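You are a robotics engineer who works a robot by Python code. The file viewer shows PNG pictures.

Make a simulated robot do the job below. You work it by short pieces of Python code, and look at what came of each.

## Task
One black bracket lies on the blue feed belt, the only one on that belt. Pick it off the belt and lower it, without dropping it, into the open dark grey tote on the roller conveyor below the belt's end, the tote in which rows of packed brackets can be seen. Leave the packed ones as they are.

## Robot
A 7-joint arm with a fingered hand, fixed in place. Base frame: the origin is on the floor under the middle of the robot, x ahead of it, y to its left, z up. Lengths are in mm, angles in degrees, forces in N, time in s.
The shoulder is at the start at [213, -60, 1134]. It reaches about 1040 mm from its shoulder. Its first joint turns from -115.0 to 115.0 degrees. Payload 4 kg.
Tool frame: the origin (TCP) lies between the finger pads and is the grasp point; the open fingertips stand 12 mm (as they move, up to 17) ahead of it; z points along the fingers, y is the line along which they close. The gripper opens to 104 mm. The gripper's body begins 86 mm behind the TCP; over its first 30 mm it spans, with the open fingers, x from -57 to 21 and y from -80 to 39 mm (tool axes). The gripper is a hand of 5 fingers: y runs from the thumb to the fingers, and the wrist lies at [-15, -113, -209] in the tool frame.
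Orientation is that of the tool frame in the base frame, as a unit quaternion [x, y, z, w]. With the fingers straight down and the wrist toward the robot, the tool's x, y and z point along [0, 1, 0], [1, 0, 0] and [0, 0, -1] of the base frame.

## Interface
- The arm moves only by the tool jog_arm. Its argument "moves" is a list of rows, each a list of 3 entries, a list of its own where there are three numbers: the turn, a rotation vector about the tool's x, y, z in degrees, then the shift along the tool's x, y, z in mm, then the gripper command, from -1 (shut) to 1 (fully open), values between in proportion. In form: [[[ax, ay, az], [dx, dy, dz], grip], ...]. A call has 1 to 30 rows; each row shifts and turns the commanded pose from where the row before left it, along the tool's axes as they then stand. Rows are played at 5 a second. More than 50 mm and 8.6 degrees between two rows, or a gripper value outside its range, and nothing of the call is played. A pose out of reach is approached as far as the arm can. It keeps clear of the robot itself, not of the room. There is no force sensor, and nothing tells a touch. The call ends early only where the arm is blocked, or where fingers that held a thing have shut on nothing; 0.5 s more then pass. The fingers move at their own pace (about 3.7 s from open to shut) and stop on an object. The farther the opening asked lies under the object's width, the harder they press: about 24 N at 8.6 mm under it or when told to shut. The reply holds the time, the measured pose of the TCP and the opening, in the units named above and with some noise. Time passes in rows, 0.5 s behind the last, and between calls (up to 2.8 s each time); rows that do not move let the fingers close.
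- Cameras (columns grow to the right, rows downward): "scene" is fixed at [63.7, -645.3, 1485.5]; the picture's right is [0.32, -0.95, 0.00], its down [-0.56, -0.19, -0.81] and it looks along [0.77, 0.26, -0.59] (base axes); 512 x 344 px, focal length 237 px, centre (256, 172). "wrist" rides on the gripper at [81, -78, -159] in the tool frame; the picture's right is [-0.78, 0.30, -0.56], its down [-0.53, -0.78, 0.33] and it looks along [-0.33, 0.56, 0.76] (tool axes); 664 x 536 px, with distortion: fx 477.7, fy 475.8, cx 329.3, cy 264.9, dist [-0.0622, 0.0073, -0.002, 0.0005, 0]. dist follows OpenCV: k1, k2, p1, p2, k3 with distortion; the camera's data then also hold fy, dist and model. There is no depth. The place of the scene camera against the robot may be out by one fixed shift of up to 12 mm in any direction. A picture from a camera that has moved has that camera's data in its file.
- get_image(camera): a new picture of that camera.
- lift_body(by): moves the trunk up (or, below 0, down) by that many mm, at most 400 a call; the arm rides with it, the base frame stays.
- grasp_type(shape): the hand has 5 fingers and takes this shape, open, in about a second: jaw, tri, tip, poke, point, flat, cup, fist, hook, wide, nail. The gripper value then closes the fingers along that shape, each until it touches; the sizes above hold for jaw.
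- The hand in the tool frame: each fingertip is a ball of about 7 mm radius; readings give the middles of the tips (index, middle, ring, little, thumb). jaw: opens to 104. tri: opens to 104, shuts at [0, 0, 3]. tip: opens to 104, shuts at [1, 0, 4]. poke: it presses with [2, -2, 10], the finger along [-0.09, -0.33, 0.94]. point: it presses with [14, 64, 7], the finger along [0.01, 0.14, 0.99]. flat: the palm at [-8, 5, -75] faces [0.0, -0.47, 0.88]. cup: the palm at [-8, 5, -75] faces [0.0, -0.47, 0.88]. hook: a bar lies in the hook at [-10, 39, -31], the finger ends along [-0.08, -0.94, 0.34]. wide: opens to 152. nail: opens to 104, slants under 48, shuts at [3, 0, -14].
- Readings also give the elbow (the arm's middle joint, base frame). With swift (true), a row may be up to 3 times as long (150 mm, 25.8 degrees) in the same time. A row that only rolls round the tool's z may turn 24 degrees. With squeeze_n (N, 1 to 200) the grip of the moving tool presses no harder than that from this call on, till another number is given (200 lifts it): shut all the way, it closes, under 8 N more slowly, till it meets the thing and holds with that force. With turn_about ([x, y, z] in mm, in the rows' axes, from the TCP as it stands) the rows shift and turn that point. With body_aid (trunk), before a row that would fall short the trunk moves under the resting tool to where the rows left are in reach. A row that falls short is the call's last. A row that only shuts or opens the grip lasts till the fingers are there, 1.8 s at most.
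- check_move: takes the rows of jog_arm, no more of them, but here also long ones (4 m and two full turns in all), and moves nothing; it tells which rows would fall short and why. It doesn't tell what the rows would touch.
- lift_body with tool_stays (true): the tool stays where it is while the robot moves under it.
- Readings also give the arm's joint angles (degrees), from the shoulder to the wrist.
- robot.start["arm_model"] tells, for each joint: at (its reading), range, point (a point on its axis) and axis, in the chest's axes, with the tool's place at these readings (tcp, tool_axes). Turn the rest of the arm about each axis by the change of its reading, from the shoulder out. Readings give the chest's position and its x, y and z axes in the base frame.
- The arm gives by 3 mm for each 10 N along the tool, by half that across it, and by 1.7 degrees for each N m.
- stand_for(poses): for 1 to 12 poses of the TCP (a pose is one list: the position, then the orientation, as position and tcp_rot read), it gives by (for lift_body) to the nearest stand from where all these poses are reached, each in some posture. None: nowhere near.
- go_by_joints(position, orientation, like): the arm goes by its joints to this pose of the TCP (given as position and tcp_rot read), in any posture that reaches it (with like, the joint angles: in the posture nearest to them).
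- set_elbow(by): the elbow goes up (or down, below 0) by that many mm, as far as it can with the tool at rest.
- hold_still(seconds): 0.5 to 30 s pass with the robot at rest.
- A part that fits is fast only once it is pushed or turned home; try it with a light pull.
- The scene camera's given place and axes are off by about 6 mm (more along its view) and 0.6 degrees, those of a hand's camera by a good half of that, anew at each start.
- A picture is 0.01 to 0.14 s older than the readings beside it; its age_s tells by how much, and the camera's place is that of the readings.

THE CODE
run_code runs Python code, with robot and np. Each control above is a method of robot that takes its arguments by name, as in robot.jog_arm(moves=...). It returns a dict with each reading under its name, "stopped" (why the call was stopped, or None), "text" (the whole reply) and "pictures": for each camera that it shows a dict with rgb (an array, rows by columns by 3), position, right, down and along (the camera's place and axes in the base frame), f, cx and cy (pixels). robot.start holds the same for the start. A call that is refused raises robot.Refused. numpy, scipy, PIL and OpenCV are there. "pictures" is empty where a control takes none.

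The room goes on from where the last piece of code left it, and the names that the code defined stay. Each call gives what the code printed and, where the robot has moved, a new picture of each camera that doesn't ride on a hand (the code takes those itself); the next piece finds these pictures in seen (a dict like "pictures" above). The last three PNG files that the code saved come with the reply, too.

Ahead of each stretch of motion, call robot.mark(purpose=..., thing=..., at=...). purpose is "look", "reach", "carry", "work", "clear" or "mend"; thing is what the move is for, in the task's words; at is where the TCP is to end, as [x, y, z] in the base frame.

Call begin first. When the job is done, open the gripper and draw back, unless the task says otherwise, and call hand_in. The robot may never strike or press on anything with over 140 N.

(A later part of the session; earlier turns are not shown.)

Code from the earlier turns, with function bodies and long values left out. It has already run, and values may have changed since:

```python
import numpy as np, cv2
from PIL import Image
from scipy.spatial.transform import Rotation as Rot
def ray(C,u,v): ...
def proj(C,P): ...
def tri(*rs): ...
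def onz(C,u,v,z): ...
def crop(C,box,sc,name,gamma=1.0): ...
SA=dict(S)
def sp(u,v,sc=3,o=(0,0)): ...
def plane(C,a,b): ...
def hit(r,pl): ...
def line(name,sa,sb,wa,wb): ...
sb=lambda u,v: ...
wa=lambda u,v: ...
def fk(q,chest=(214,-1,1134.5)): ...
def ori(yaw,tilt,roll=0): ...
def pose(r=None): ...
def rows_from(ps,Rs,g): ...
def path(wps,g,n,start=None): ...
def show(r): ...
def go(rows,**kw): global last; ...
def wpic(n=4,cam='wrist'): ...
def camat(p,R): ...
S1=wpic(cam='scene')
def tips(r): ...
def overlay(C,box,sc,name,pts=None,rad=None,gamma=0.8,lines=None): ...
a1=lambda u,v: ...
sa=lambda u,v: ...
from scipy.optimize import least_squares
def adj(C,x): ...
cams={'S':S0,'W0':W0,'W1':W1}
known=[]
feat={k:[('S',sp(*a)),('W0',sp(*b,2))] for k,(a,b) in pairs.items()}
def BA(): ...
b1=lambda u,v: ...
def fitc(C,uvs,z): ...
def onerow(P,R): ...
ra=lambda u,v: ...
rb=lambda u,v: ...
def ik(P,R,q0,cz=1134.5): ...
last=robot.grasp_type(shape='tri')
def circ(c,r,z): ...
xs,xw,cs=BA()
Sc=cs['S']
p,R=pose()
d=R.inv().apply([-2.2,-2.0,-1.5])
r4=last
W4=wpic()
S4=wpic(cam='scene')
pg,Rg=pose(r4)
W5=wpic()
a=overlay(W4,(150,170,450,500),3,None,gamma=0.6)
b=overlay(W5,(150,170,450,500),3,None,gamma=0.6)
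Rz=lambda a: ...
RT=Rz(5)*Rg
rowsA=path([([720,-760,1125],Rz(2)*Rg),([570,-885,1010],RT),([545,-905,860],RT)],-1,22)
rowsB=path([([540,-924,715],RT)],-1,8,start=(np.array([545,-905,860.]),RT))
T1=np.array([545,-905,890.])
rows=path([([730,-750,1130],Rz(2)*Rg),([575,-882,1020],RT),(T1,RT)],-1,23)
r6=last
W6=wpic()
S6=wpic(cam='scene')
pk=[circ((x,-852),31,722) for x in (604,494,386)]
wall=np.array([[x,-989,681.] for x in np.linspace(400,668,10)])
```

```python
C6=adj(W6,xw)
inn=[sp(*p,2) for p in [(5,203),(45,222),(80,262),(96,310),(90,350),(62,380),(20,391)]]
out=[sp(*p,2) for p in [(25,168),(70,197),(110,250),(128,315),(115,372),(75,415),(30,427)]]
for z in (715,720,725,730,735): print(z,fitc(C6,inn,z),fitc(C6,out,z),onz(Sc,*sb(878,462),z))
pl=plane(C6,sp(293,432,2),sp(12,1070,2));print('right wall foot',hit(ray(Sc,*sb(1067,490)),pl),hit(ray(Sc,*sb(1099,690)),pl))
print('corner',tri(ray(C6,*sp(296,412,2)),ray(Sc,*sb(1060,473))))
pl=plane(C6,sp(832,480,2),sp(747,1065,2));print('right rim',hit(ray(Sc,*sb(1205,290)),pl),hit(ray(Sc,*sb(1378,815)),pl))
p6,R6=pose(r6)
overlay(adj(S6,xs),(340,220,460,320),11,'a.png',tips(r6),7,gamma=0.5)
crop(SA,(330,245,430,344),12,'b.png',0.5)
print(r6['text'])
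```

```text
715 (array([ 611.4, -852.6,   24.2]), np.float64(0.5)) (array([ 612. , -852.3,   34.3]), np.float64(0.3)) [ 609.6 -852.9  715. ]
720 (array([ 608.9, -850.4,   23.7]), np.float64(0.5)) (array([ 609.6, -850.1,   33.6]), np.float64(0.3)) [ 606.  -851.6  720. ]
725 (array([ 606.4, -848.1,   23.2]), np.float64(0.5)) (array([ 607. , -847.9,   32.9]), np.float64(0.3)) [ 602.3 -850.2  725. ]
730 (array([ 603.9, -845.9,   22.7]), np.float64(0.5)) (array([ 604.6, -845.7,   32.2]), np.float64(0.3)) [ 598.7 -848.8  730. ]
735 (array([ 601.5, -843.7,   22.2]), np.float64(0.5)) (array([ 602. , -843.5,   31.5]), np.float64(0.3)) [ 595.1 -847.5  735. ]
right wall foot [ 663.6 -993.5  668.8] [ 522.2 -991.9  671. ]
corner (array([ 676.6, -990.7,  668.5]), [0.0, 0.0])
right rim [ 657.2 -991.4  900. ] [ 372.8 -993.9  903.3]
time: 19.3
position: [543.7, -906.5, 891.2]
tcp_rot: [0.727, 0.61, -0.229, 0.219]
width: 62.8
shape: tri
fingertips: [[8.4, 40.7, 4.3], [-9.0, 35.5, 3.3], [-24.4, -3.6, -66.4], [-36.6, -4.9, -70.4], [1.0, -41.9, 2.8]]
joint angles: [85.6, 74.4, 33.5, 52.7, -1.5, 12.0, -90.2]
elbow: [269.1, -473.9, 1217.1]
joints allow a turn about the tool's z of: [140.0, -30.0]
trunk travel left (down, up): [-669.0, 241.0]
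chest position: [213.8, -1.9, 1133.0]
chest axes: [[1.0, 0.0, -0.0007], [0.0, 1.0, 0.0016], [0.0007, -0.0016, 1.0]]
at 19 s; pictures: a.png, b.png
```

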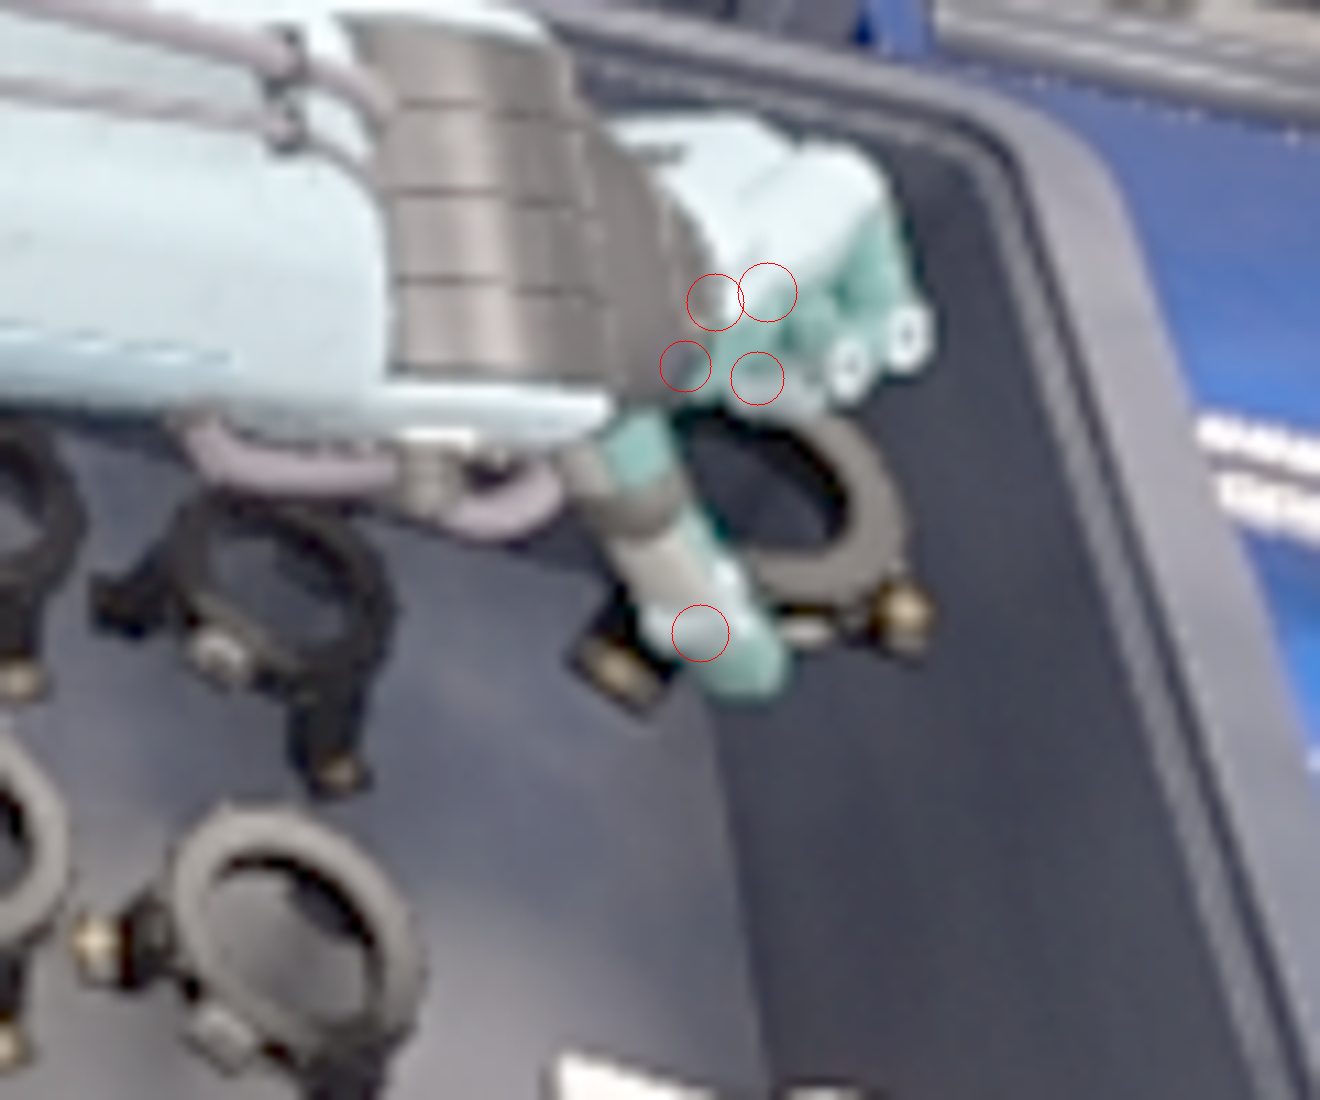

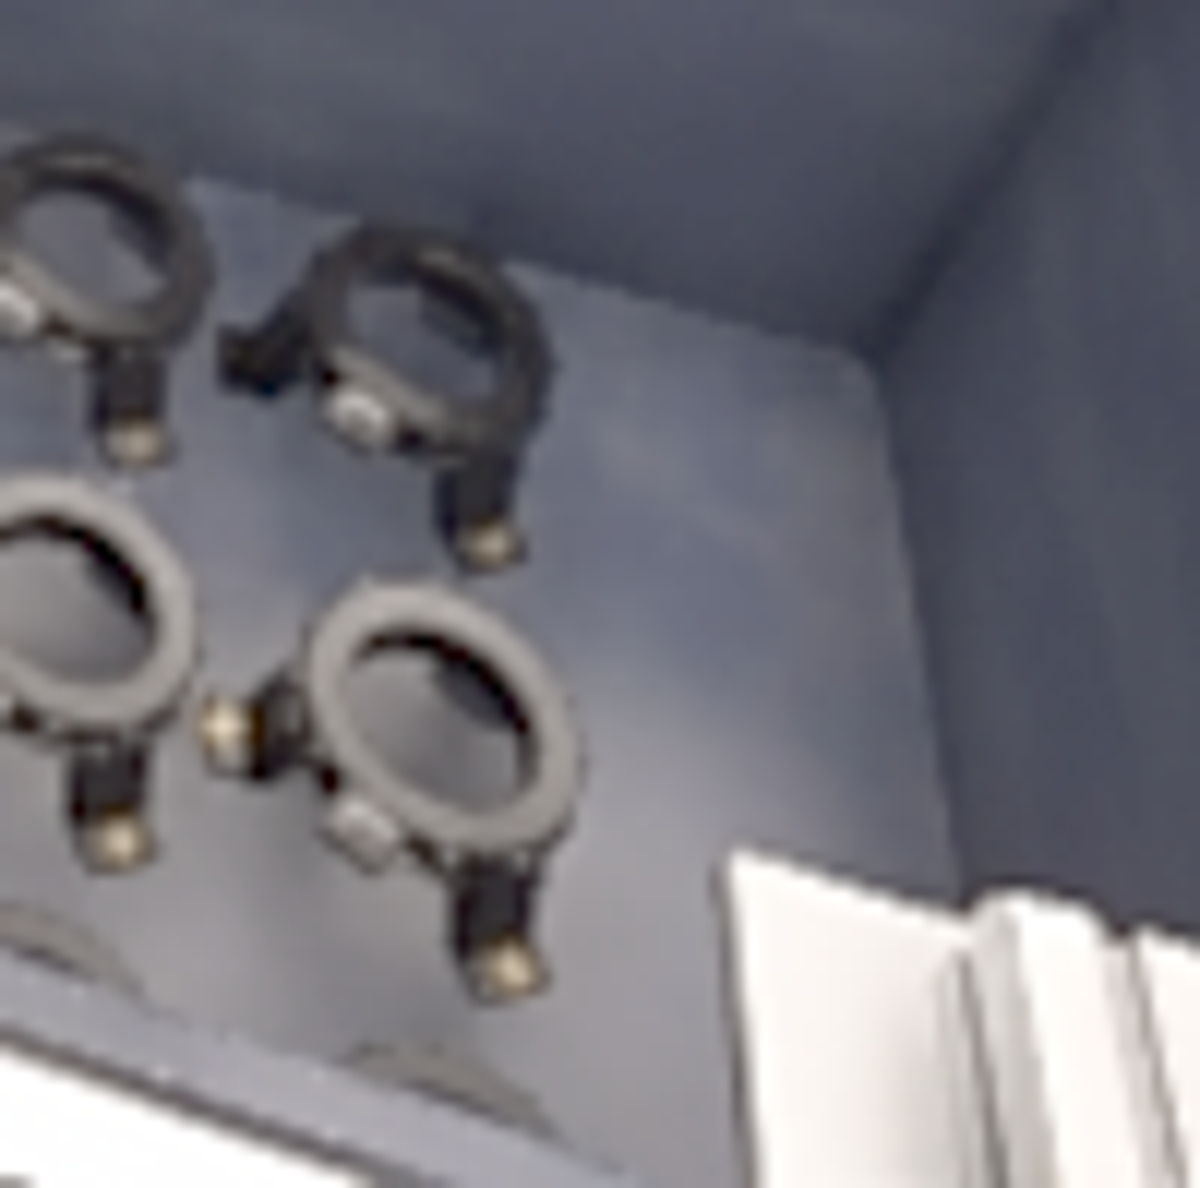

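```python
cams['W6']=W6
s6=lambda u,v: sp(u,v,11,(340,220)); sc_=lambda u,v: sp(u,v,12,(330,245))
cB=np.array([982.7,-568.,1101.8])
def inhand(P,r):
    p,R=pose(r);return R.apply(Rg.inv().apply(np.array(P)-pg))+p
f1=np.array([946.5,-542.6,1066]);f2=np.array([1024.2,-548.6,1066.5])
print([(np.linalg.norm((f-cB)[:2]).round(1),np.degrees(np.arctan2(*(f-cB)[1::-1])).round(1)) for f in (f1,f2)])
f3=np.r_[cB[:2]+45*np.array([np.cos(np.radians(-95)),np.sin(np.radians(-95))]),1066]
known+= [('S',tips(r6)[4],s6(746,655),0.7),('S',inhand(f1,r6),s6(620,668),0.5),('S',inhand(f3,r6),s6(903,610),0.7)]
cA=fitc(C6,inn,728)[0]
feat['ringA']=[('W6',tuple(proj(C6,[cA[0],cA[1],728])[0])),('S',sc_(432,338))]
feat['tcorner']=[('W6',sp(296,412,2)),('S',sc_(866,362))]
xs,xw,cs=BA();Sc=cs['S'];C6=cs['W6']
for c,P,uv,sg in known: print(c,(proj(cs[c],P)[0]-uv).round(1),end=' ')
print()
print(fk(r6['joint angles'],np.array(r6['chest position']))[0],r6['position'])
```

```text
[(np.float64(44.2), np.float64(144.9)), (np.float64(45.8), np.float64(25.1))]
cost 14.09850413471233 scene [-1.46  9.87  1.13 -0.04 -0.29  0.2 ] wrist [ 0.16  4.44  4.1   0.07  0.2  -0.02]
hole1 [ 784.7  -54.8 1033.7] [0.3, 0.3]
hole2 [ 785.6 -148.4 1033. ] [0.9, 0.9]
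hole3 [ 691.8  -55.  1034.8] [0.6, 0.6]
hole4 [ 691.  -148.  1034.9] [0.5, 0.5]
c_far [ 865.2   24.6 1032.4] [0.7, 0.7]
c_right [ 867.8 -229.6 1031.5] [0.3, 0.3]
c_near [ 611.3 -229.7 1032.8] [1.7, 1.7]
sensor_box_a [ 922.4 -203.7 1082.5] [0.2, 0.2]
sensor b [ 865.8 -203.6 1084.6] [0.3, 0.3]
ringc [ 981.2 -565.1 1103.4] [0.6, 0.3, 0.5]
foot1 [ 945.7 -540.3 1067.4] [1.1, 2.1, 1.2]
clip [ 986.4 -527.9 1103.6] [0.6, 0.6]
clip1 [ 571.1 -551.8  729.4] [1.2, 1.2]
ring2 [ 604.2 -661.9  726.7] [0.4, 0.4]
cyl [  729.8 -1246.3   764.5] [1.6, 1.6]
foot2 [1023.8 -547.6 1068.3] [0.1, 0.1]
Lcorner [ 991.3 -532.2 1102.7] [0.1, 0.1]
ringA [ 607.4 -848.2  721.1] [1.1, 1.1]
tcorner [ 668.4 -979.3  681.4] [0.2, 0.2]
S [ 0.2 -0.1] S [0.2 0.1] S [-0.3 -0.5] S [-0.5  0. ] S [ 0.8 -0.3] S [ 0.6 -0.2] S [0.5 0. ] S [ 0.4 -0. ] S [ 0.2 -0.1] S [0.9 0.3] W1 [-0.3 -0.1] W1 [-1.9  0.1] W1 [-0.3  0.8] W1 [-3.   0.3] W1 [-0.8 -8. ] W2 [0.6 1.1] W2 [ 0.3 -0. ] S [0.5 0.4] S [0.5 0. ] S [0.6 0.1] S [-2.  -0.5] S [-0.1 -0.1] S [-0.6  0.1] 
[ 542.74914388 -907.20792329  893.31903009] [543.7, -906.5, 891.2]
at 19 s; pictures: none, as the robot has not moved
```

```python
T2=np.array([547,-918.5,778.])
rows=path([(T2,RT)],-1,8,start=(T1,RT))
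rowsB=path([([548,-918.5,714],RT)],-1,8,start=(T2,RT))
print(robot.check_move(moves=rows+rowsB)['text'])
robot.mark(purpose='carry',thing='black bracket into the dark grey tote',at=T2.tolist())
go(rows)
r7=last;W7=wpic();S7=wpic(cam='scene')
pk=[circ((x,-847),31,726) for x in (605.5,497)]
wall=np.array([[x,-981,685.] for x in np.linspace(450,668,10)])
overlay(adj(W7,xw),(0,0,664,536),2,'w.png',gamma=0.55,lines=pk[:2]+[wall])
crop(S7,(0,0,512,344),3,'s.png',0.8)
```

```text
every row is in reach
fingertips at the last pose, as now bent (base frame): [[588.0, -923.0, 709.0], [581.0, -936.0, 719.0], [544.0, -900.0, 783.0], [542.0, -907.0, 793.0], [507.0, -915.0, 711.0]]
stopped None
time 21.5
position [545.0, -920.3, 781.1]
tcp_rot [0.727, 0.61, -0.229, 0.219]
width 63.9
shape tri
fingertips [[8.4, 40.7, 4.3], [-9.0, 35.5, 3.3], [-24.4, -3.6, -66.4], [-36.6, -4.9, -70.4], [0.2, -41.2, 3.0]]
joint angles [83.5, 89.9, 38.8, 37.0, -4.3, 13.9, -96.6]
elbow [284.9, -479.0, 1105.2]
chest position [213.8, -2.0, 1133.0]
at 21 s; pictures: scene, w.png, s.png
```

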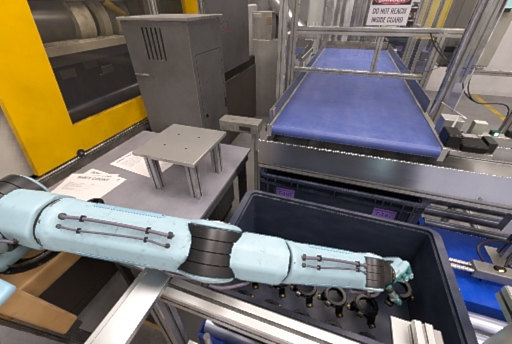

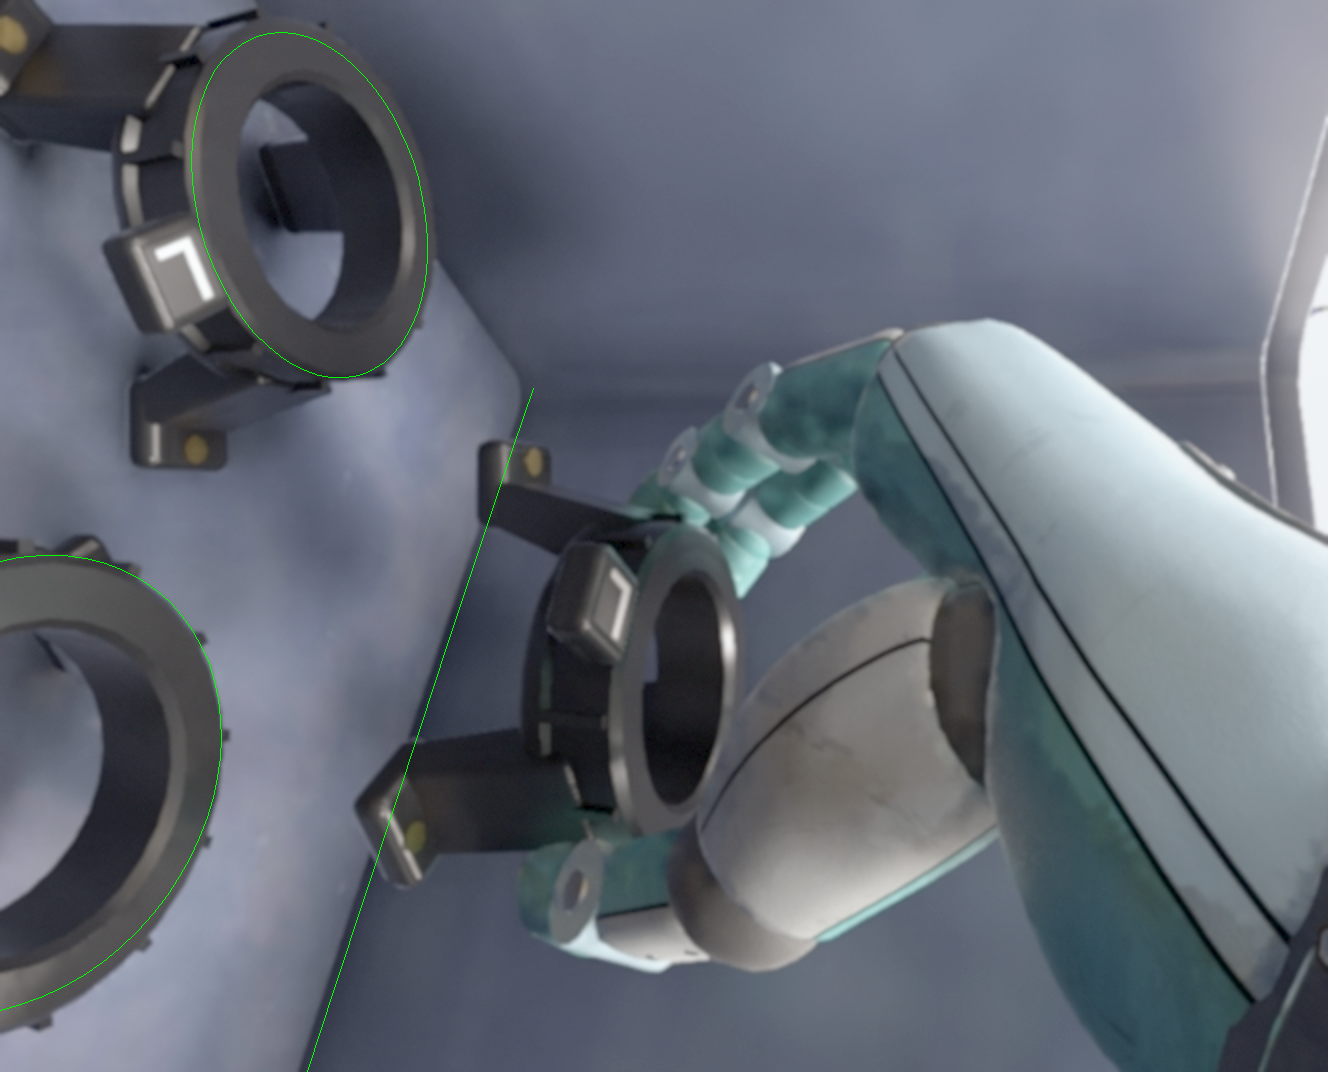

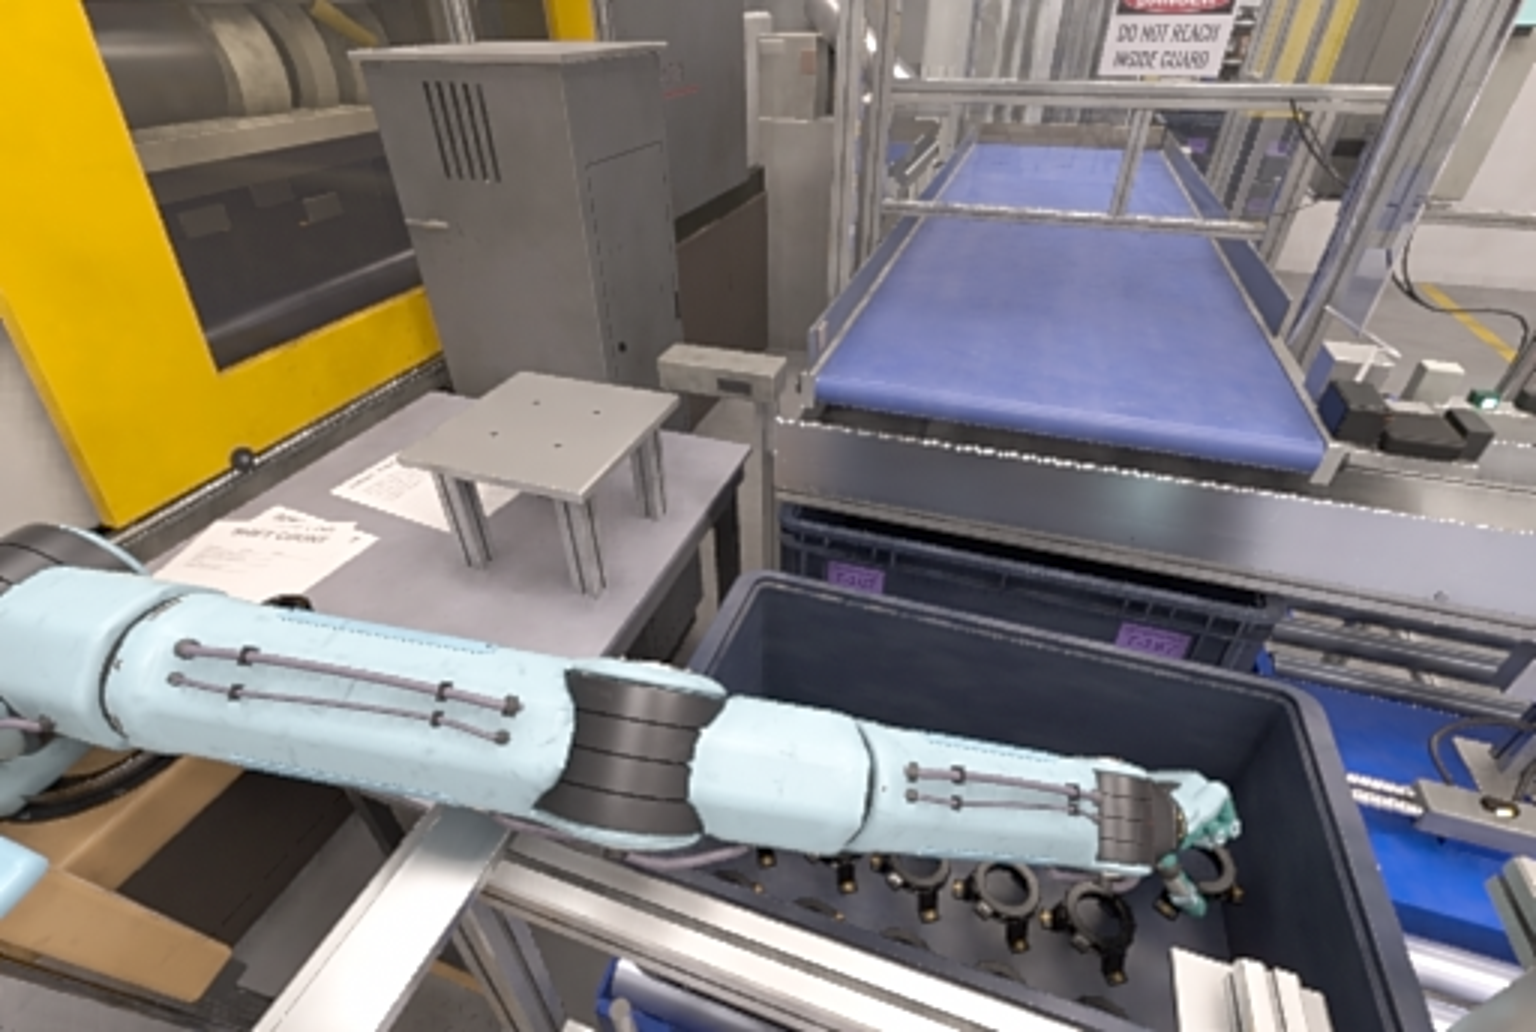

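```python
C7=adj(W7,xw)
innA=[sp(*p,2) for p in [(300,80),(262,95),(238,160),(245,235),(280,300),(330,325),(380,305),(402,235),(385,150),(345,97)]]
for z in (718,722,726,730,734): print(z,fitc(C6,inn,z),fitc(C7,innA,z))
print('corner',tri(ray(C6,*sp(296,412,2)),ray(C7,*sp(519,375,2))))
pl=plane(C6,sp(293,432,2),sp(12,1070,2));print('right wall foot',[hit(ray(C7,*sp(*p,2)),pl) for p in [(516,425),(450,620),(300,1065)]])
print('hidden foot corner',tri(ray(C6,*sp(38,301,2)),ray(C7,*sp(290,232,2))),tri(ray(C6,*sp(7,239,2)),ray(C7,*sp(262,147,2))))
ims=[overlay(C,(70,240,200,344),5,None,gamma=1.5) for C in (S1,S6,S7)]
Image.fromarray(np.hstack(ims)).save('a.png')
A=np.array(ra(700,225));B=np.array(ra(350,715))
for t in np.linspace(0,1,15):
    uv=A+(B-A)*t;u,v=np.round(uv).astype(int);o,d=ray(Sc,*uv);row=[]
    for r in (r6,r7):
        pts=fk(r['joint angles'],np.array(r['chest position']))[2];ax=pts[2]-pts[1];ax/=np.linalg.norm(ax)
        n=np.cross(ax,[0,0,1]);P=hit((o,d),(pts[1],n/np.linalg.norm(n)));za=pts[1][2]+ax[2]*(P[1]-pts[1][1])/ax[1];row.append(round((P[2]+za)/2))
    print((u,v),[C['rgb'][v-1:v+2,u-1:u+2].mean((0,1)).round().tolist() for C in (S1,S6,S7)],'h if arm centre here',row)
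```

```text
718 (array([ 609.8, -850.6,   23.9]), np.float64(0.5)) (array([ 613.9, -852.5,   23.7]), np.float64(0.8))
722 (array([ 607.8, -848.7,   23.5]), np.float64(0.5)) (array([ 610.2, -849.6,   23. ]), np.float64(0.8))
726 (array([ 605.8, -847. ,   23.1]), np.float64(0.5)) (array([ 606.4, -846.7,   22.3]), np.float64(0.8))
730 (array([ 603.8, -845.2,   22.8]), np.float64(0.5)) (array([ 602.7, -843.8,   21.6]), np.float64(0.8))
734 (array([ 601.9, -843.5,   22.3]), np.float64(0.5)) (array([ 598.9, -840.9,   20.9]), np.float64(0.7))
corner (array([ 670. , -978.8,  680.3]), [1.7, 1.7])
right wall foot [array([ 651.5, -979.6,  684.3]), array([ 579.5, -980.1,  683.9]), array([ 454.7, -983.1,  680.6])]
hidden foot corner (array([ 632.6, -872.8,  681.9]), [0.1, 0.1]) (array([ 640.3, -854.6,  684.5]), [0.3, 0.3])
(np.int64(160), np.int64(272)) [[171.0, 165.0, 160.0], [90.0, 89.0, 88.0], [66.0, 70.0, 73.0]] h if arm centre here [1141, 1084]
(np.int64(156), np.int64(277)) [[184.0, 177.0, 173.0], [88.0, 89.0, 89.0], [78.0, 83.0, 87.0]] h if arm centre here [1127, 1072]
(np.int64(152), np.int64(282)) [[200.0, 193.0, 187.0], [88.0, 89.0, 88.0], [91.0, 95.0, 98.0]] h if arm centre here [1112, 1059]
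(np.int64(149), np.int64(287)) [[218.0, 211.0, 205.0], [86.0, 88.0, 88.0], [148.0, 146.0, 145.0]] h if arm centre here [1096, 1045]
(np.int64(145), np.int64(292)) [[237.0, 229.0, 223.0], [88.0, 89.0, 89.0], [236.0, 229.0, 225.0]] h if arm centre here [1078, 1030]
(np.int64(142), np.int64(297)) [[247.0, 239.0, 234.0], [93.0, 93.0, 92.0], [255.0, 255.0, 254.0]] h if arm centre here [1059, 1014]
(np.int64(138), np.int64(302)) [[251.0, 243.0, 238.0], [137.0, 134.0, 131.0], [254.0, 255.0, 255.0]] h if arm centre here [1038, 997]
(np.int64(135), np.int64(307)) [[254.0, 249.0, 245.0], [195.0, 188.0, 183.0], [254.0, 254.0, 254.0]] h if arm centre here [1015, 978]
(np.int64(131), np.int64(312)) [[254.0, 254.0, 252.0], [234.0, 226.0, 220.0], [254.0, 254.0, 254.0]] h if arm centre here [990, 957]
(np.int64(127), np.int64(317)) [[254.0, 255.0, 253.0], [254.0, 247.0, 242.0], [254.0, 254.0, 255.0]] h if arm centre here [962, 935]
(np.int64(124), np.int64(322)) [[254.0, 254.0, 254.0], [255.0, 254.0, 252.0], [254.0, 254.0, 254.0]] h if arm centre here [932, 910]
(np.int64(120), np.int64(327)) [[254.0, 254.0, 254.0], [254.0, 254.0, 254.0], [254.0, 255.0, 254.0]] h if arm centre here [897, 882]
(np.int64(117), np.int64(332)) [[255.0, 255.0, 255.0], [254.0, 254.0, 254.0], [254.0, 254.0, 254.0]] h if arm centre here [858, 852]
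(np.int64(113), np.int64(337)) [[254.0, 253.0, 250.0], [254.0, 253.0, 249.0], [255.0, 254.0, 250.0]] h if arm centre here [813, 817]
(np.int64(110), np.int64(342)) [[253.0, 245.0, 240.0], [252.0, 244.0, 238.0], [253.0, 246.0, 240.0]] h if arm centre here [762, 779]
at 21 s; pictures: a.png
```

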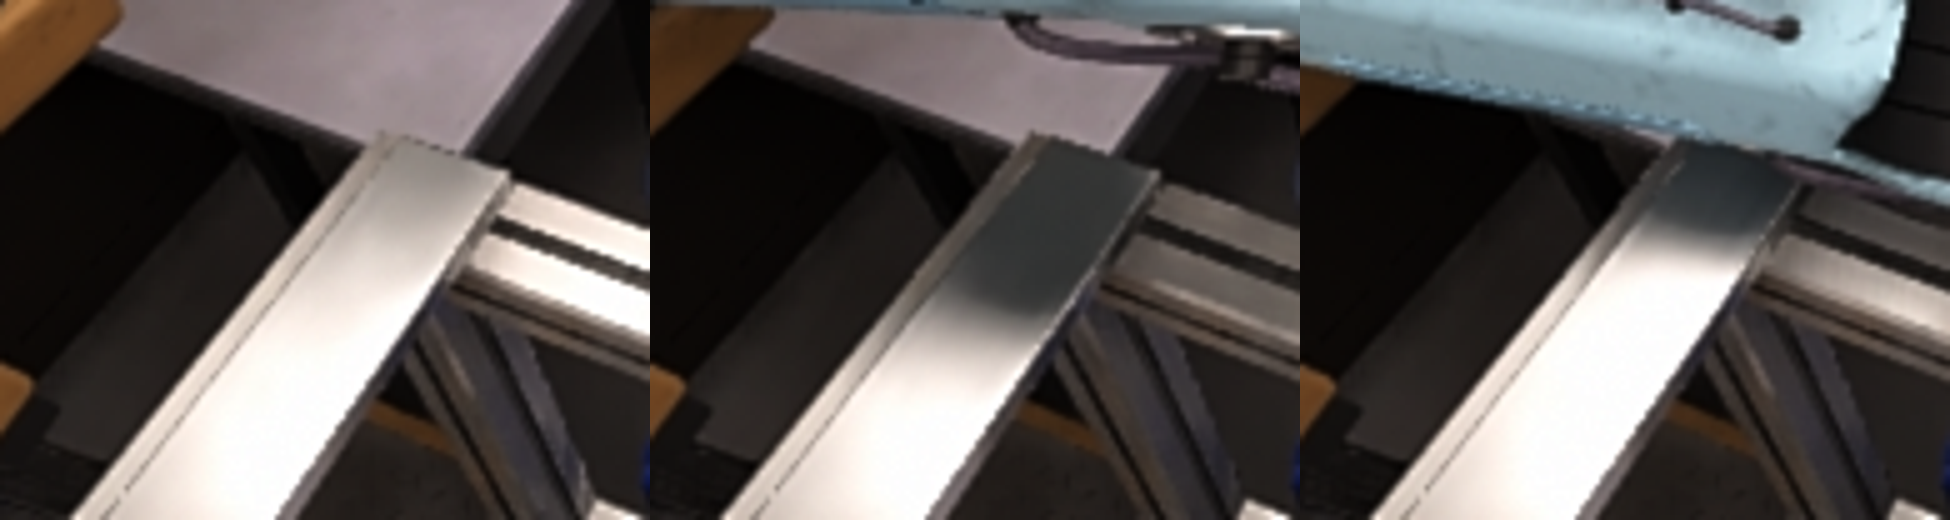

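```python
from scipy.optimize import brentq
def armaxis(r):
    pts=fk(r['joint angles'],np.array(r['chest position']))[2];ax=pts[2]-pts[1];return pts[1],ax/np.linalg.norm(ax),pts
def sdist(o,d,p,ax):
    n=np.cross(d,ax);n/=np.linalg.norm(n);n*=np.sign(n[0]);return (p-o)@n
for nm,r,lo,hi in (('S6',r6,(380,726),(380,545)),('S7',r7,(440,803),(440,640))):
    p,ax,pts=armaxis(r);print(nm,pts.round(),'silhouette',sdist(*ray(Sc,*sp(*lo)),p,ax),sdist(*ray(Sc,*sp(*hi)),p,ax))
for h in (980,1020,1040,1060,1080,1100,1120):
    row=[]
    for r,uv in ((r6,(136,305)),(r7,(148.3,288))):
        p,ax,_=armaxis(r);pm=p*[1,1,-1]+[0,0,2*h];row.append(round(sdist(*ray(Sc,*uv),pm,ax*[1,1,-1]),1))
    p,ax,_=armaxis(r7);cn=[onz(Sc,*ra(*q),h) for q in ((603,183),(783,240))]
    print(h,'radius implied',row,'corner',cn,[np.linalg.norm(np.cross(c-p,ax)).round(1) for c in cn])
crop(S7,(100,215,270,320),9,'a.png',0.9)
print(r7['text'])
```

```text
S6 [[ 213.  -62. 1034.]
 [ 213.  -62. 1133.]
 [ 223. -184. 1168.]
 [ 267. -476. 1215.]
 [ 316. -590. 1186.]
 [ 442. -775. 1065.]
 [ 480. -816. 1022.]] silhouette 46.92432157095053 -42.04917721452571
S7 [[ 213.  -62. 1034.]
 [ 213.  -62. 1133.]
 [ 228. -188. 1134.]
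 [ 286. -480. 1103.]
 [ 325. -597. 1072.]
 [ 444. -789.  953.]
 [ 482. -829.  910.]] silhouette 42.72637202091903 -45.409481973346814
980 radius implied [np.float64(-23.2), np.float64(-47.3)] corner [array([ 273.3, -298.2,  980. ]), array([ 275.4, -366.8,  980. ])] [np.float64(157.5), np.float64(156.5)]
1020 radius implied [np.float64(-2.0), np.float64(-16.6)] corner [array([ 256. , -326.2, 1020. ]), array([ 258. , -389.2, 1020. ])] [np.float64(114.7), np.float64(114.4)]
1040 radius implied [np.float64(8.5), np.float64(-1.2)] corner [array([ 247.4, -340.1, 1040. ]), array([ 249.2, -400.4, 1040. ])] [np.float64(94.1), np.float64(94.2)]
1060 radius implied [np.float64(19.1), np.float64(14.1)] corner [array([ 238.7, -354.1, 1060. ]), array([ 240.5, -411.7, 1060. ])] [np.float64(74.5), np.float64(75.3)]
1080 radius implied [np.float64(29.7), np.float64(29.5)] corner [array([ 230.1, -368.1, 1080. ]), array([ 231.8, -422.9, 1080. ])] [np.float64(57.0), np.float64(58.7)]
1100 radius implied [np.float64(40.3), np.float64(44.9)] corner [array([ 221.5, -382.1, 1100. ]), array([ 223.1, -434.1, 1100. ])] [np.float64(44.2), np.float64(47.1)]
1120 radius implied [np.float64(50.9), np.float64(60.2)] corner [array([ 212.8, -396.1, 1120. ]), array([ 214.3, -445.3, 1120. ])] [np.float64(40.8), np.float64(44.7)]
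time: 21.5
position: [545.0, -920.3, 781.1]
tcp_rot: [0.727, 0.61, -0.229, 0.219]
width: 63.9
shape: tri
fingertips: [[8.4, 40.7, 4.3], [-9.0, 35.5, 3.3], [-24.4, -3.6, -66.4], [-36.6, -4.9, -70.4], [0.2, -41.2, 3.0]]
joint angles: [83.5, 89.9, 38.8, 37.0, -4.3, 13.9, -96.6]
elbow: [284.9, -479.0, 1105.2]
joints allow a turn about the tool's z of: [110.0, -10.0]
trunk travel left (down, up): [-669.0, 241.0]
chest position: [213.8, -2.0, 1133.0]
chest axes: [[1.0, 0.0, -0.0007], [0.0, 1.0, 0.0016], [0.0007, -0.0016, 1.0]]
at 21 s; pictures: a.png
```

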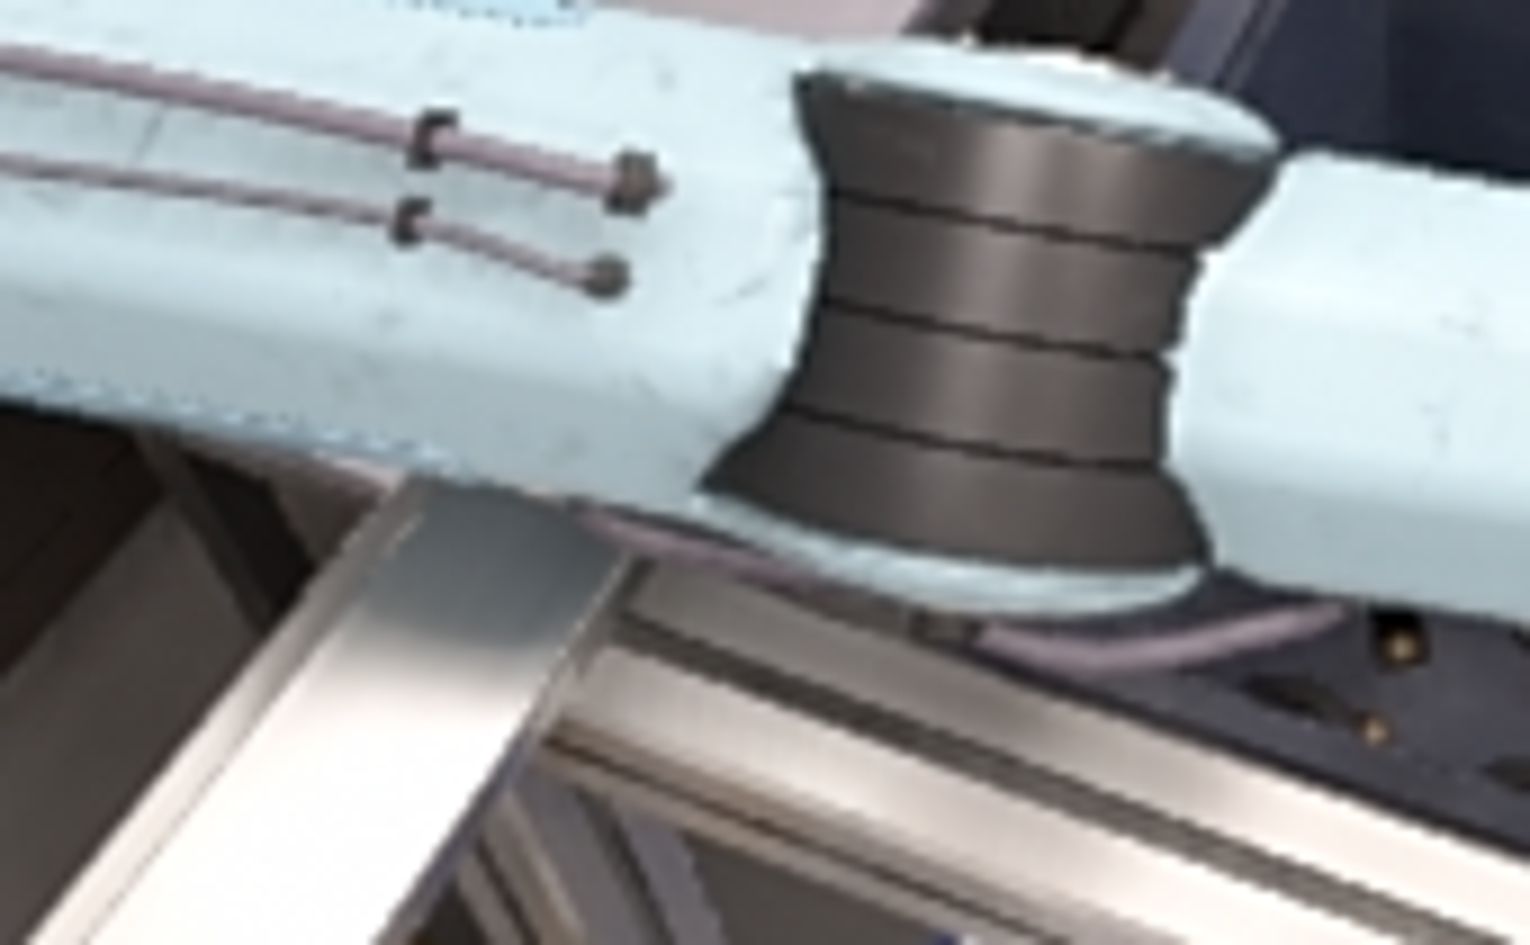

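```python
robot.mark(purpose='carry',thing='black bracket into the dark grey tote (elbow clear of the rail)',at=r7['position'])
last=robot.set_elbow(by=25);print(last['text'])
r8=last;W8=wpic();S8=wpic(cam='scene')
p,ax,pts=armaxis(r8);print([np.linalg.norm(np.cross(np.array(c)-p,ax)).round(1) for c in ([221.5,-382,1100],[223,-434,1100])])
overlay(adj(W8,xw),(0,0,664,536),2,'w.png',gamma=0.55,lines=pk[:2]+[wall])
crop(S8,(0,0,512,344),3,'s.png',0.8)
```

```text
time: 22.8
position: [545.2, -920.4, 781.2]
tcp_rot: [0.727, 0.61, -0.229, 0.219]
width: 63.9
shape: tri
fingertips: [[8.4, 40.7, 4.3], [-9.0, 35.5, 3.3], [-24.4, -3.6, -66.4], [-36.6, -4.9, -70.4], [0.2, -41.2, 3.0]]
joint angles: [79.9, 87.6, 25.2, 37.0, 27.2, 14.9, -115.5]
elbow: [304.5, -477.9, 1115.9]
trunk travel left (down, up): [-669.0, 241.0]
chest position: [213.8, -2.0, 1132.7]
chest axes: [[1.0, 0.0, -0.0007], [0.0, 1.0, 0.0016], [0.0007, -0.0016, 1.0]]
[np.float64(66.9), np.float64(74.0)]
at 23 s; pictures: scene, w.png, s.png
```

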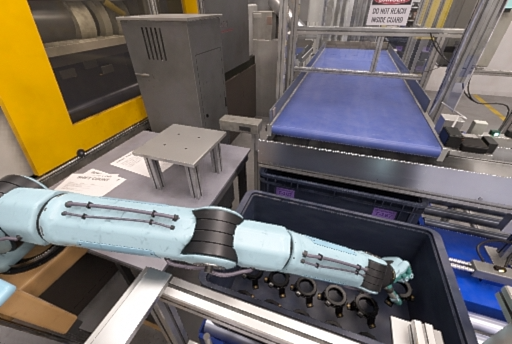

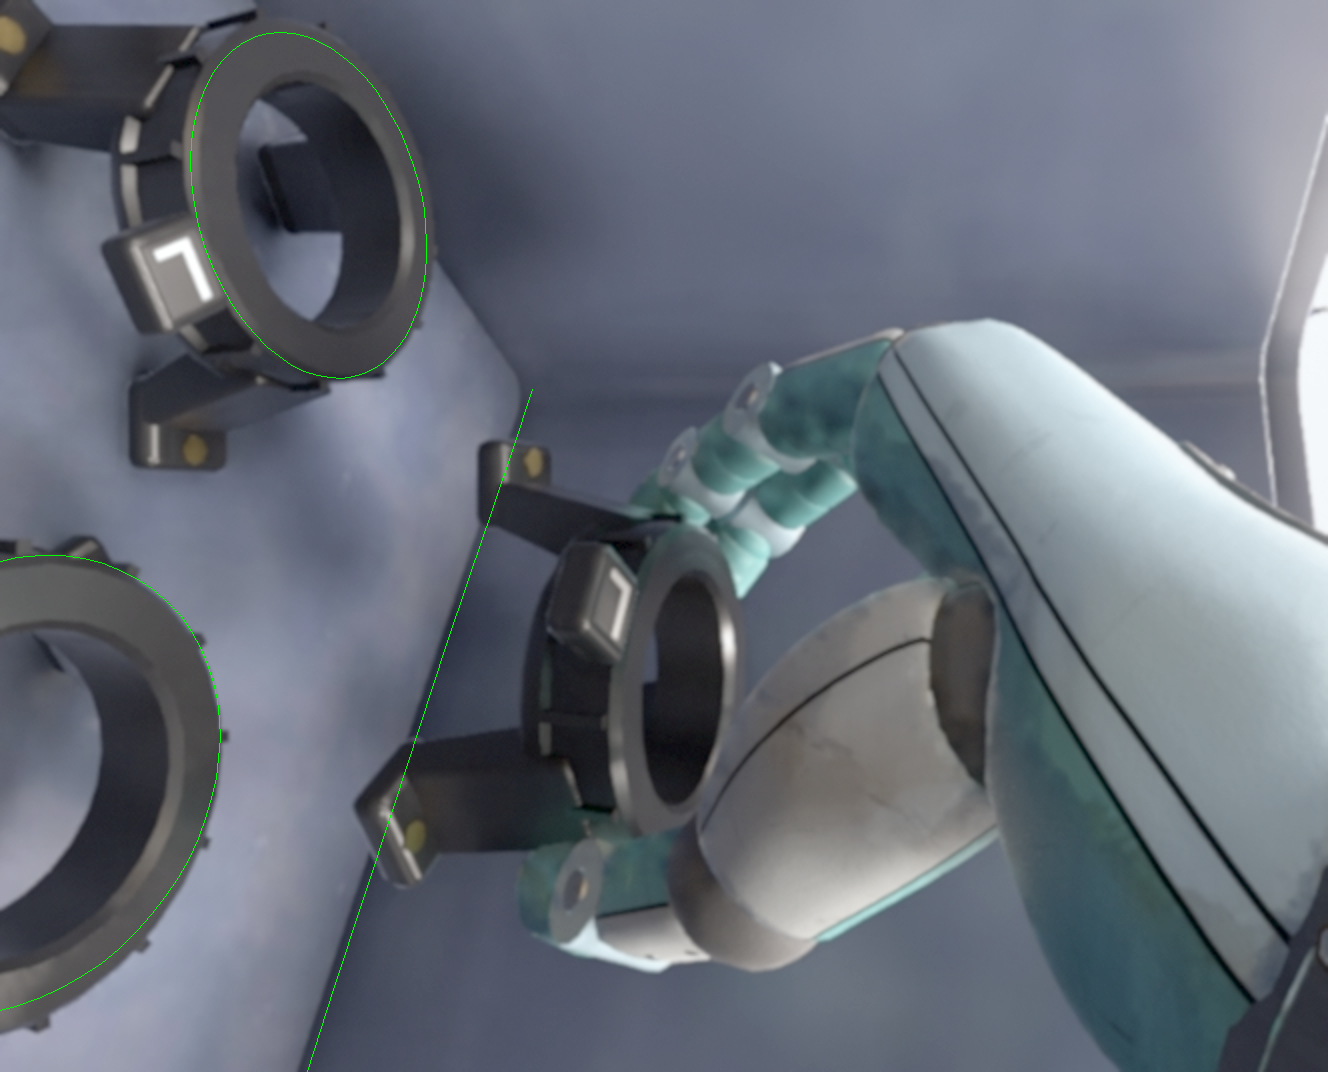

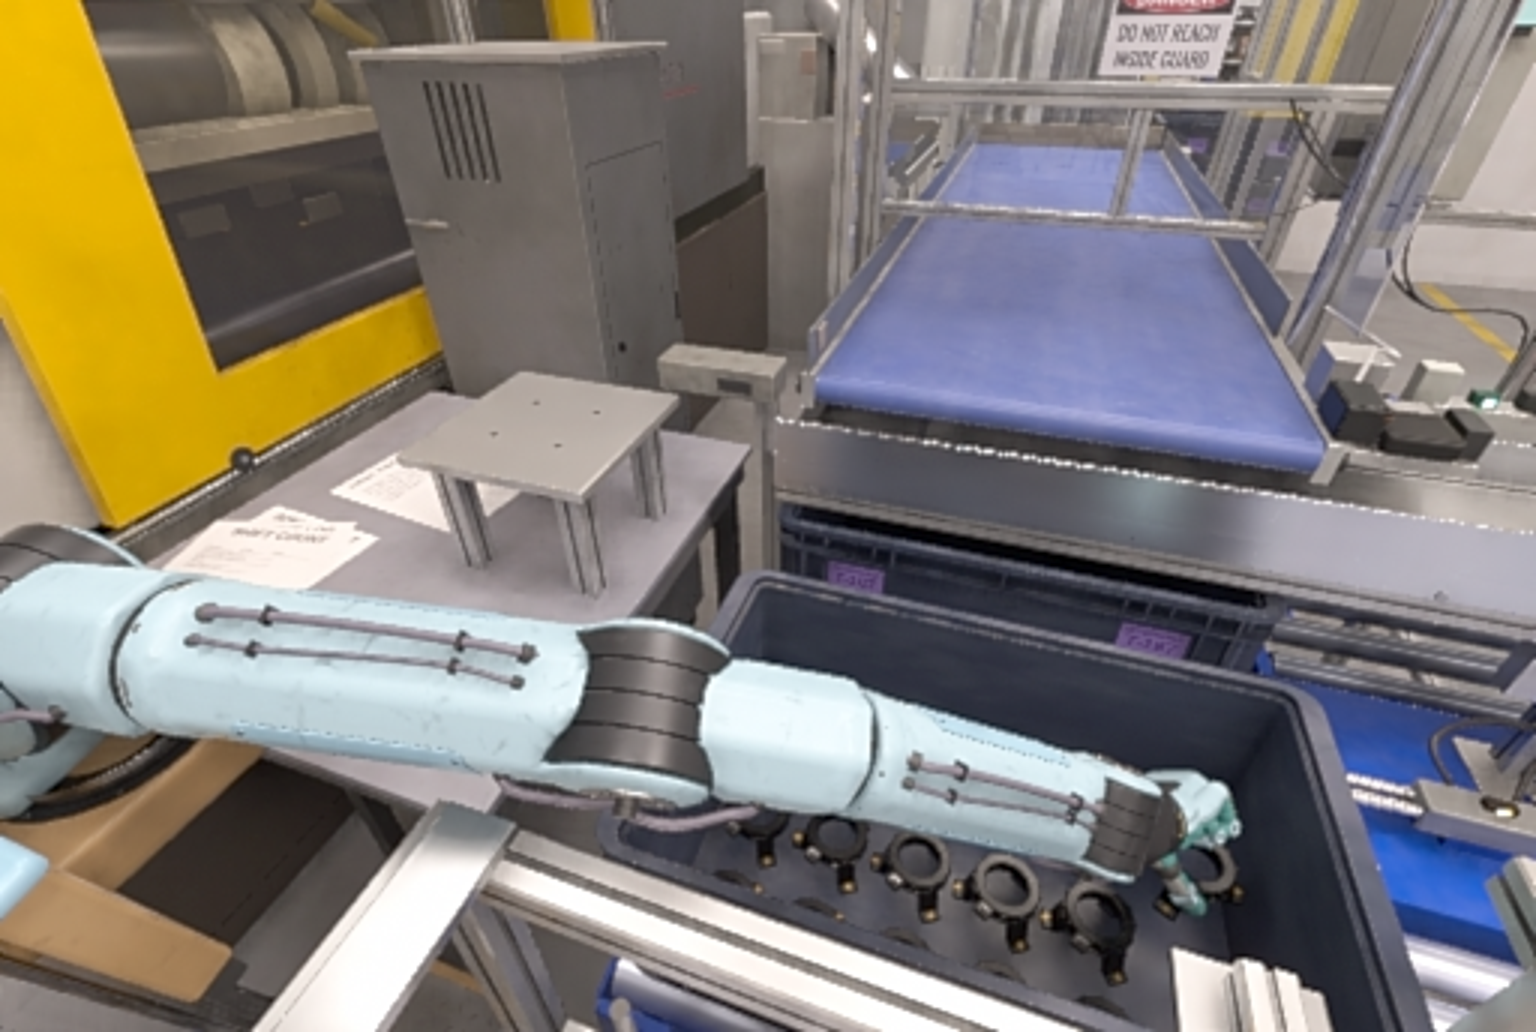

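```python
def sim(r,dP,n=12,fix3=None):
    q=np.array(r['joint angles'],float);ch=np.array(r['chest position']);p0,Rm0,_=fk(q,ch);outp=[]
    for t in np.linspace(0,1,n+1)[1:]:
        qp=q.copy()
        def res(x):
            p,Rm,_=fk(x,ch);return np.r_[p-p0-t*np.array(dP),5*(Rot.from_matrix(Rm).inv()*Rot.from_matrix(Rm0)).as_rotvec(degrees=True),0.02*(x-qp),[] if fix3 is None else [x[2]-(r['joint angles'][2]*(1-t)+fix3*t)]]
        q=least_squares(res,q).x;pts=fk(q,ch)[2];ax=pts[2]-pts[1];ax/=np.linalg.norm(ax)
        cl=min(np.linalg.norm(np.cross(np.array([222,-382,z])-pts[1],ax)) for z in range(1000,1101,10))-45
        outp.append((q.round().tolist(),round(cl),pts[3].round().tolist()))
    return outp
print(sim(r6,np.array(r7['position'])-r6['position'])[-1],r7['joint angles'])
for o in sim(r8,[3,2,-66],8):print(o)
print([o[1] for o in sim(r8,[3,2,-66],8,fix3=40)])
p8,R8=pose(r8)
rows=path([(p8+[3,1.5,-25],R8),(p8+[3,2,-66],R8)],-1,8)
print(robot.check_move(moves=rows)['text'])
print('ring',inhand(cB,r8),[inhand(f,r8).round(1) for f in (f1,f2,f3)])
```

```text
([83.0, 90.0, 38.0, 37.0, -4.0, 14.0, -97.0], 0, [286.0, -480.0, 1106.0]) [83.5, 89.9, 38.8, 37.0, -4.3, 13.9, -96.6]
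([80.0, 89.0, 25.0, 36.0, 27.0, 15.0, -116.0], 18, [306.0, -476.0, 1107.0])
([79.0, 90.0, 25.0, 34.0, 27.0, 15.0, -116.0], 15, [308.0, -475.0, 1098.0])
([79.0, 91.0, 26.0, 33.0, 27.0, 16.0, -116.0], 13, [310.0, -474.0, 1089.0])
([79.0, 92.0, 26.0, 31.0, 27.0, 16.0, -116.0], 12, [312.0, -472.0, 1080.0])
([78.0, 94.0, 26.0, 30.0, 27.0, 16.0, -116.0], 12, [315.0, -470.0, 1070.0])
([78.0, 95.0, 25.0, 27.0, 27.0, 17.0, -116.0], 14, [318.0, -468.0, 1059.0])
([77.0, 97.0, 25.0, 25.0, 27.0, 18.0, -116.0], 17, [321.0, -464.0, 1047.0])
([76.0, 99.0, 24.0, 21.0, 27.0, 19.0, -115.0], 22, [326.0, -460.0, 1032.0])
[16, 10, 5, 2, 1, 2, 4, 8]
every row is in reach
fingertips at the last pose, as now bent (base frame): [[590.0, -921.0, 707.0], [583.0, -934.0, 717.0], [546.0, -898.0, 781.0], [544.0, -905.0, 791.0], [509.0, -914.0, 710.0]]
ring [ 546.48734221 -921.76815072  788.91044186] [array([ 508.4, -899.7,  752.9]), array([ 586.3, -898.9,  753.7]), array([ 546.7, -966.9,  753.2])]
at 23 s; pictures: scene
```

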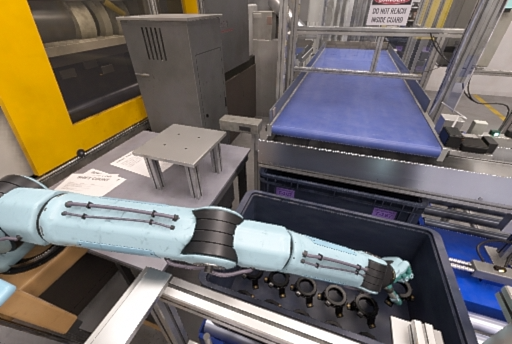

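```python
T3=p8+[3,2,-65]
robot.mark(purpose='carry',thing='black bracket into the dark grey tote',at=T3.tolist())
go(path([(p8+[3,1.5,-25],R8),(T3,R8)],-1,9))
r9=last;W9=wpic();S9=wpic(cam='scene')
overlay(adj(W9,xw),(0,0,664,536),2,'w.png',gamma=0.55,lines=pk[:2]+[wall])
crop(S9,(0,0,512,344),3,'s.png',0.8)
a=overlay(W8,(150,170,450,500),3,None,gamma=0.6);b=overlay(W9,(150,170,450,500),3,None,gamma=0.6)
Image.fromarray(np.hstack([a,b])).save('a.png')
print('ring',inhand(cB,r9),[inhand(f,r9).round(1) for f in (f1,f2,f3)])
```

```text
stopped None
time 24.9
position [549.4, -919.6, 717.5]
tcp_rot [0.727, 0.609, -0.231, 0.219]
width 63.5
shape tri
fingertips [[8.4, 40.7, 4.3], [-9.0, 35.5, 3.3], [-24.4, -3.6, -66.4], [-36.6, -4.9, -70.4], [-1.0, -41.4, 3.3]]
joint angles [76.3, 98.7, 24.4, 20.9, 26.1, 19.5, -114.0]
elbow [326.8, -459.0, 1036.2]
chest position [213.7, -1.6, 1132.8]
ring [ 550.70320867 -920.94883976  725.2111788 ] [array([ 512.6, -898.9,  689.2]), array([ 590.5, -898.3,  689.9]), array([ 550.7, -966.2,  689.7])]
at 25 s; pictures: scene, w.png, s.png, a.png
```

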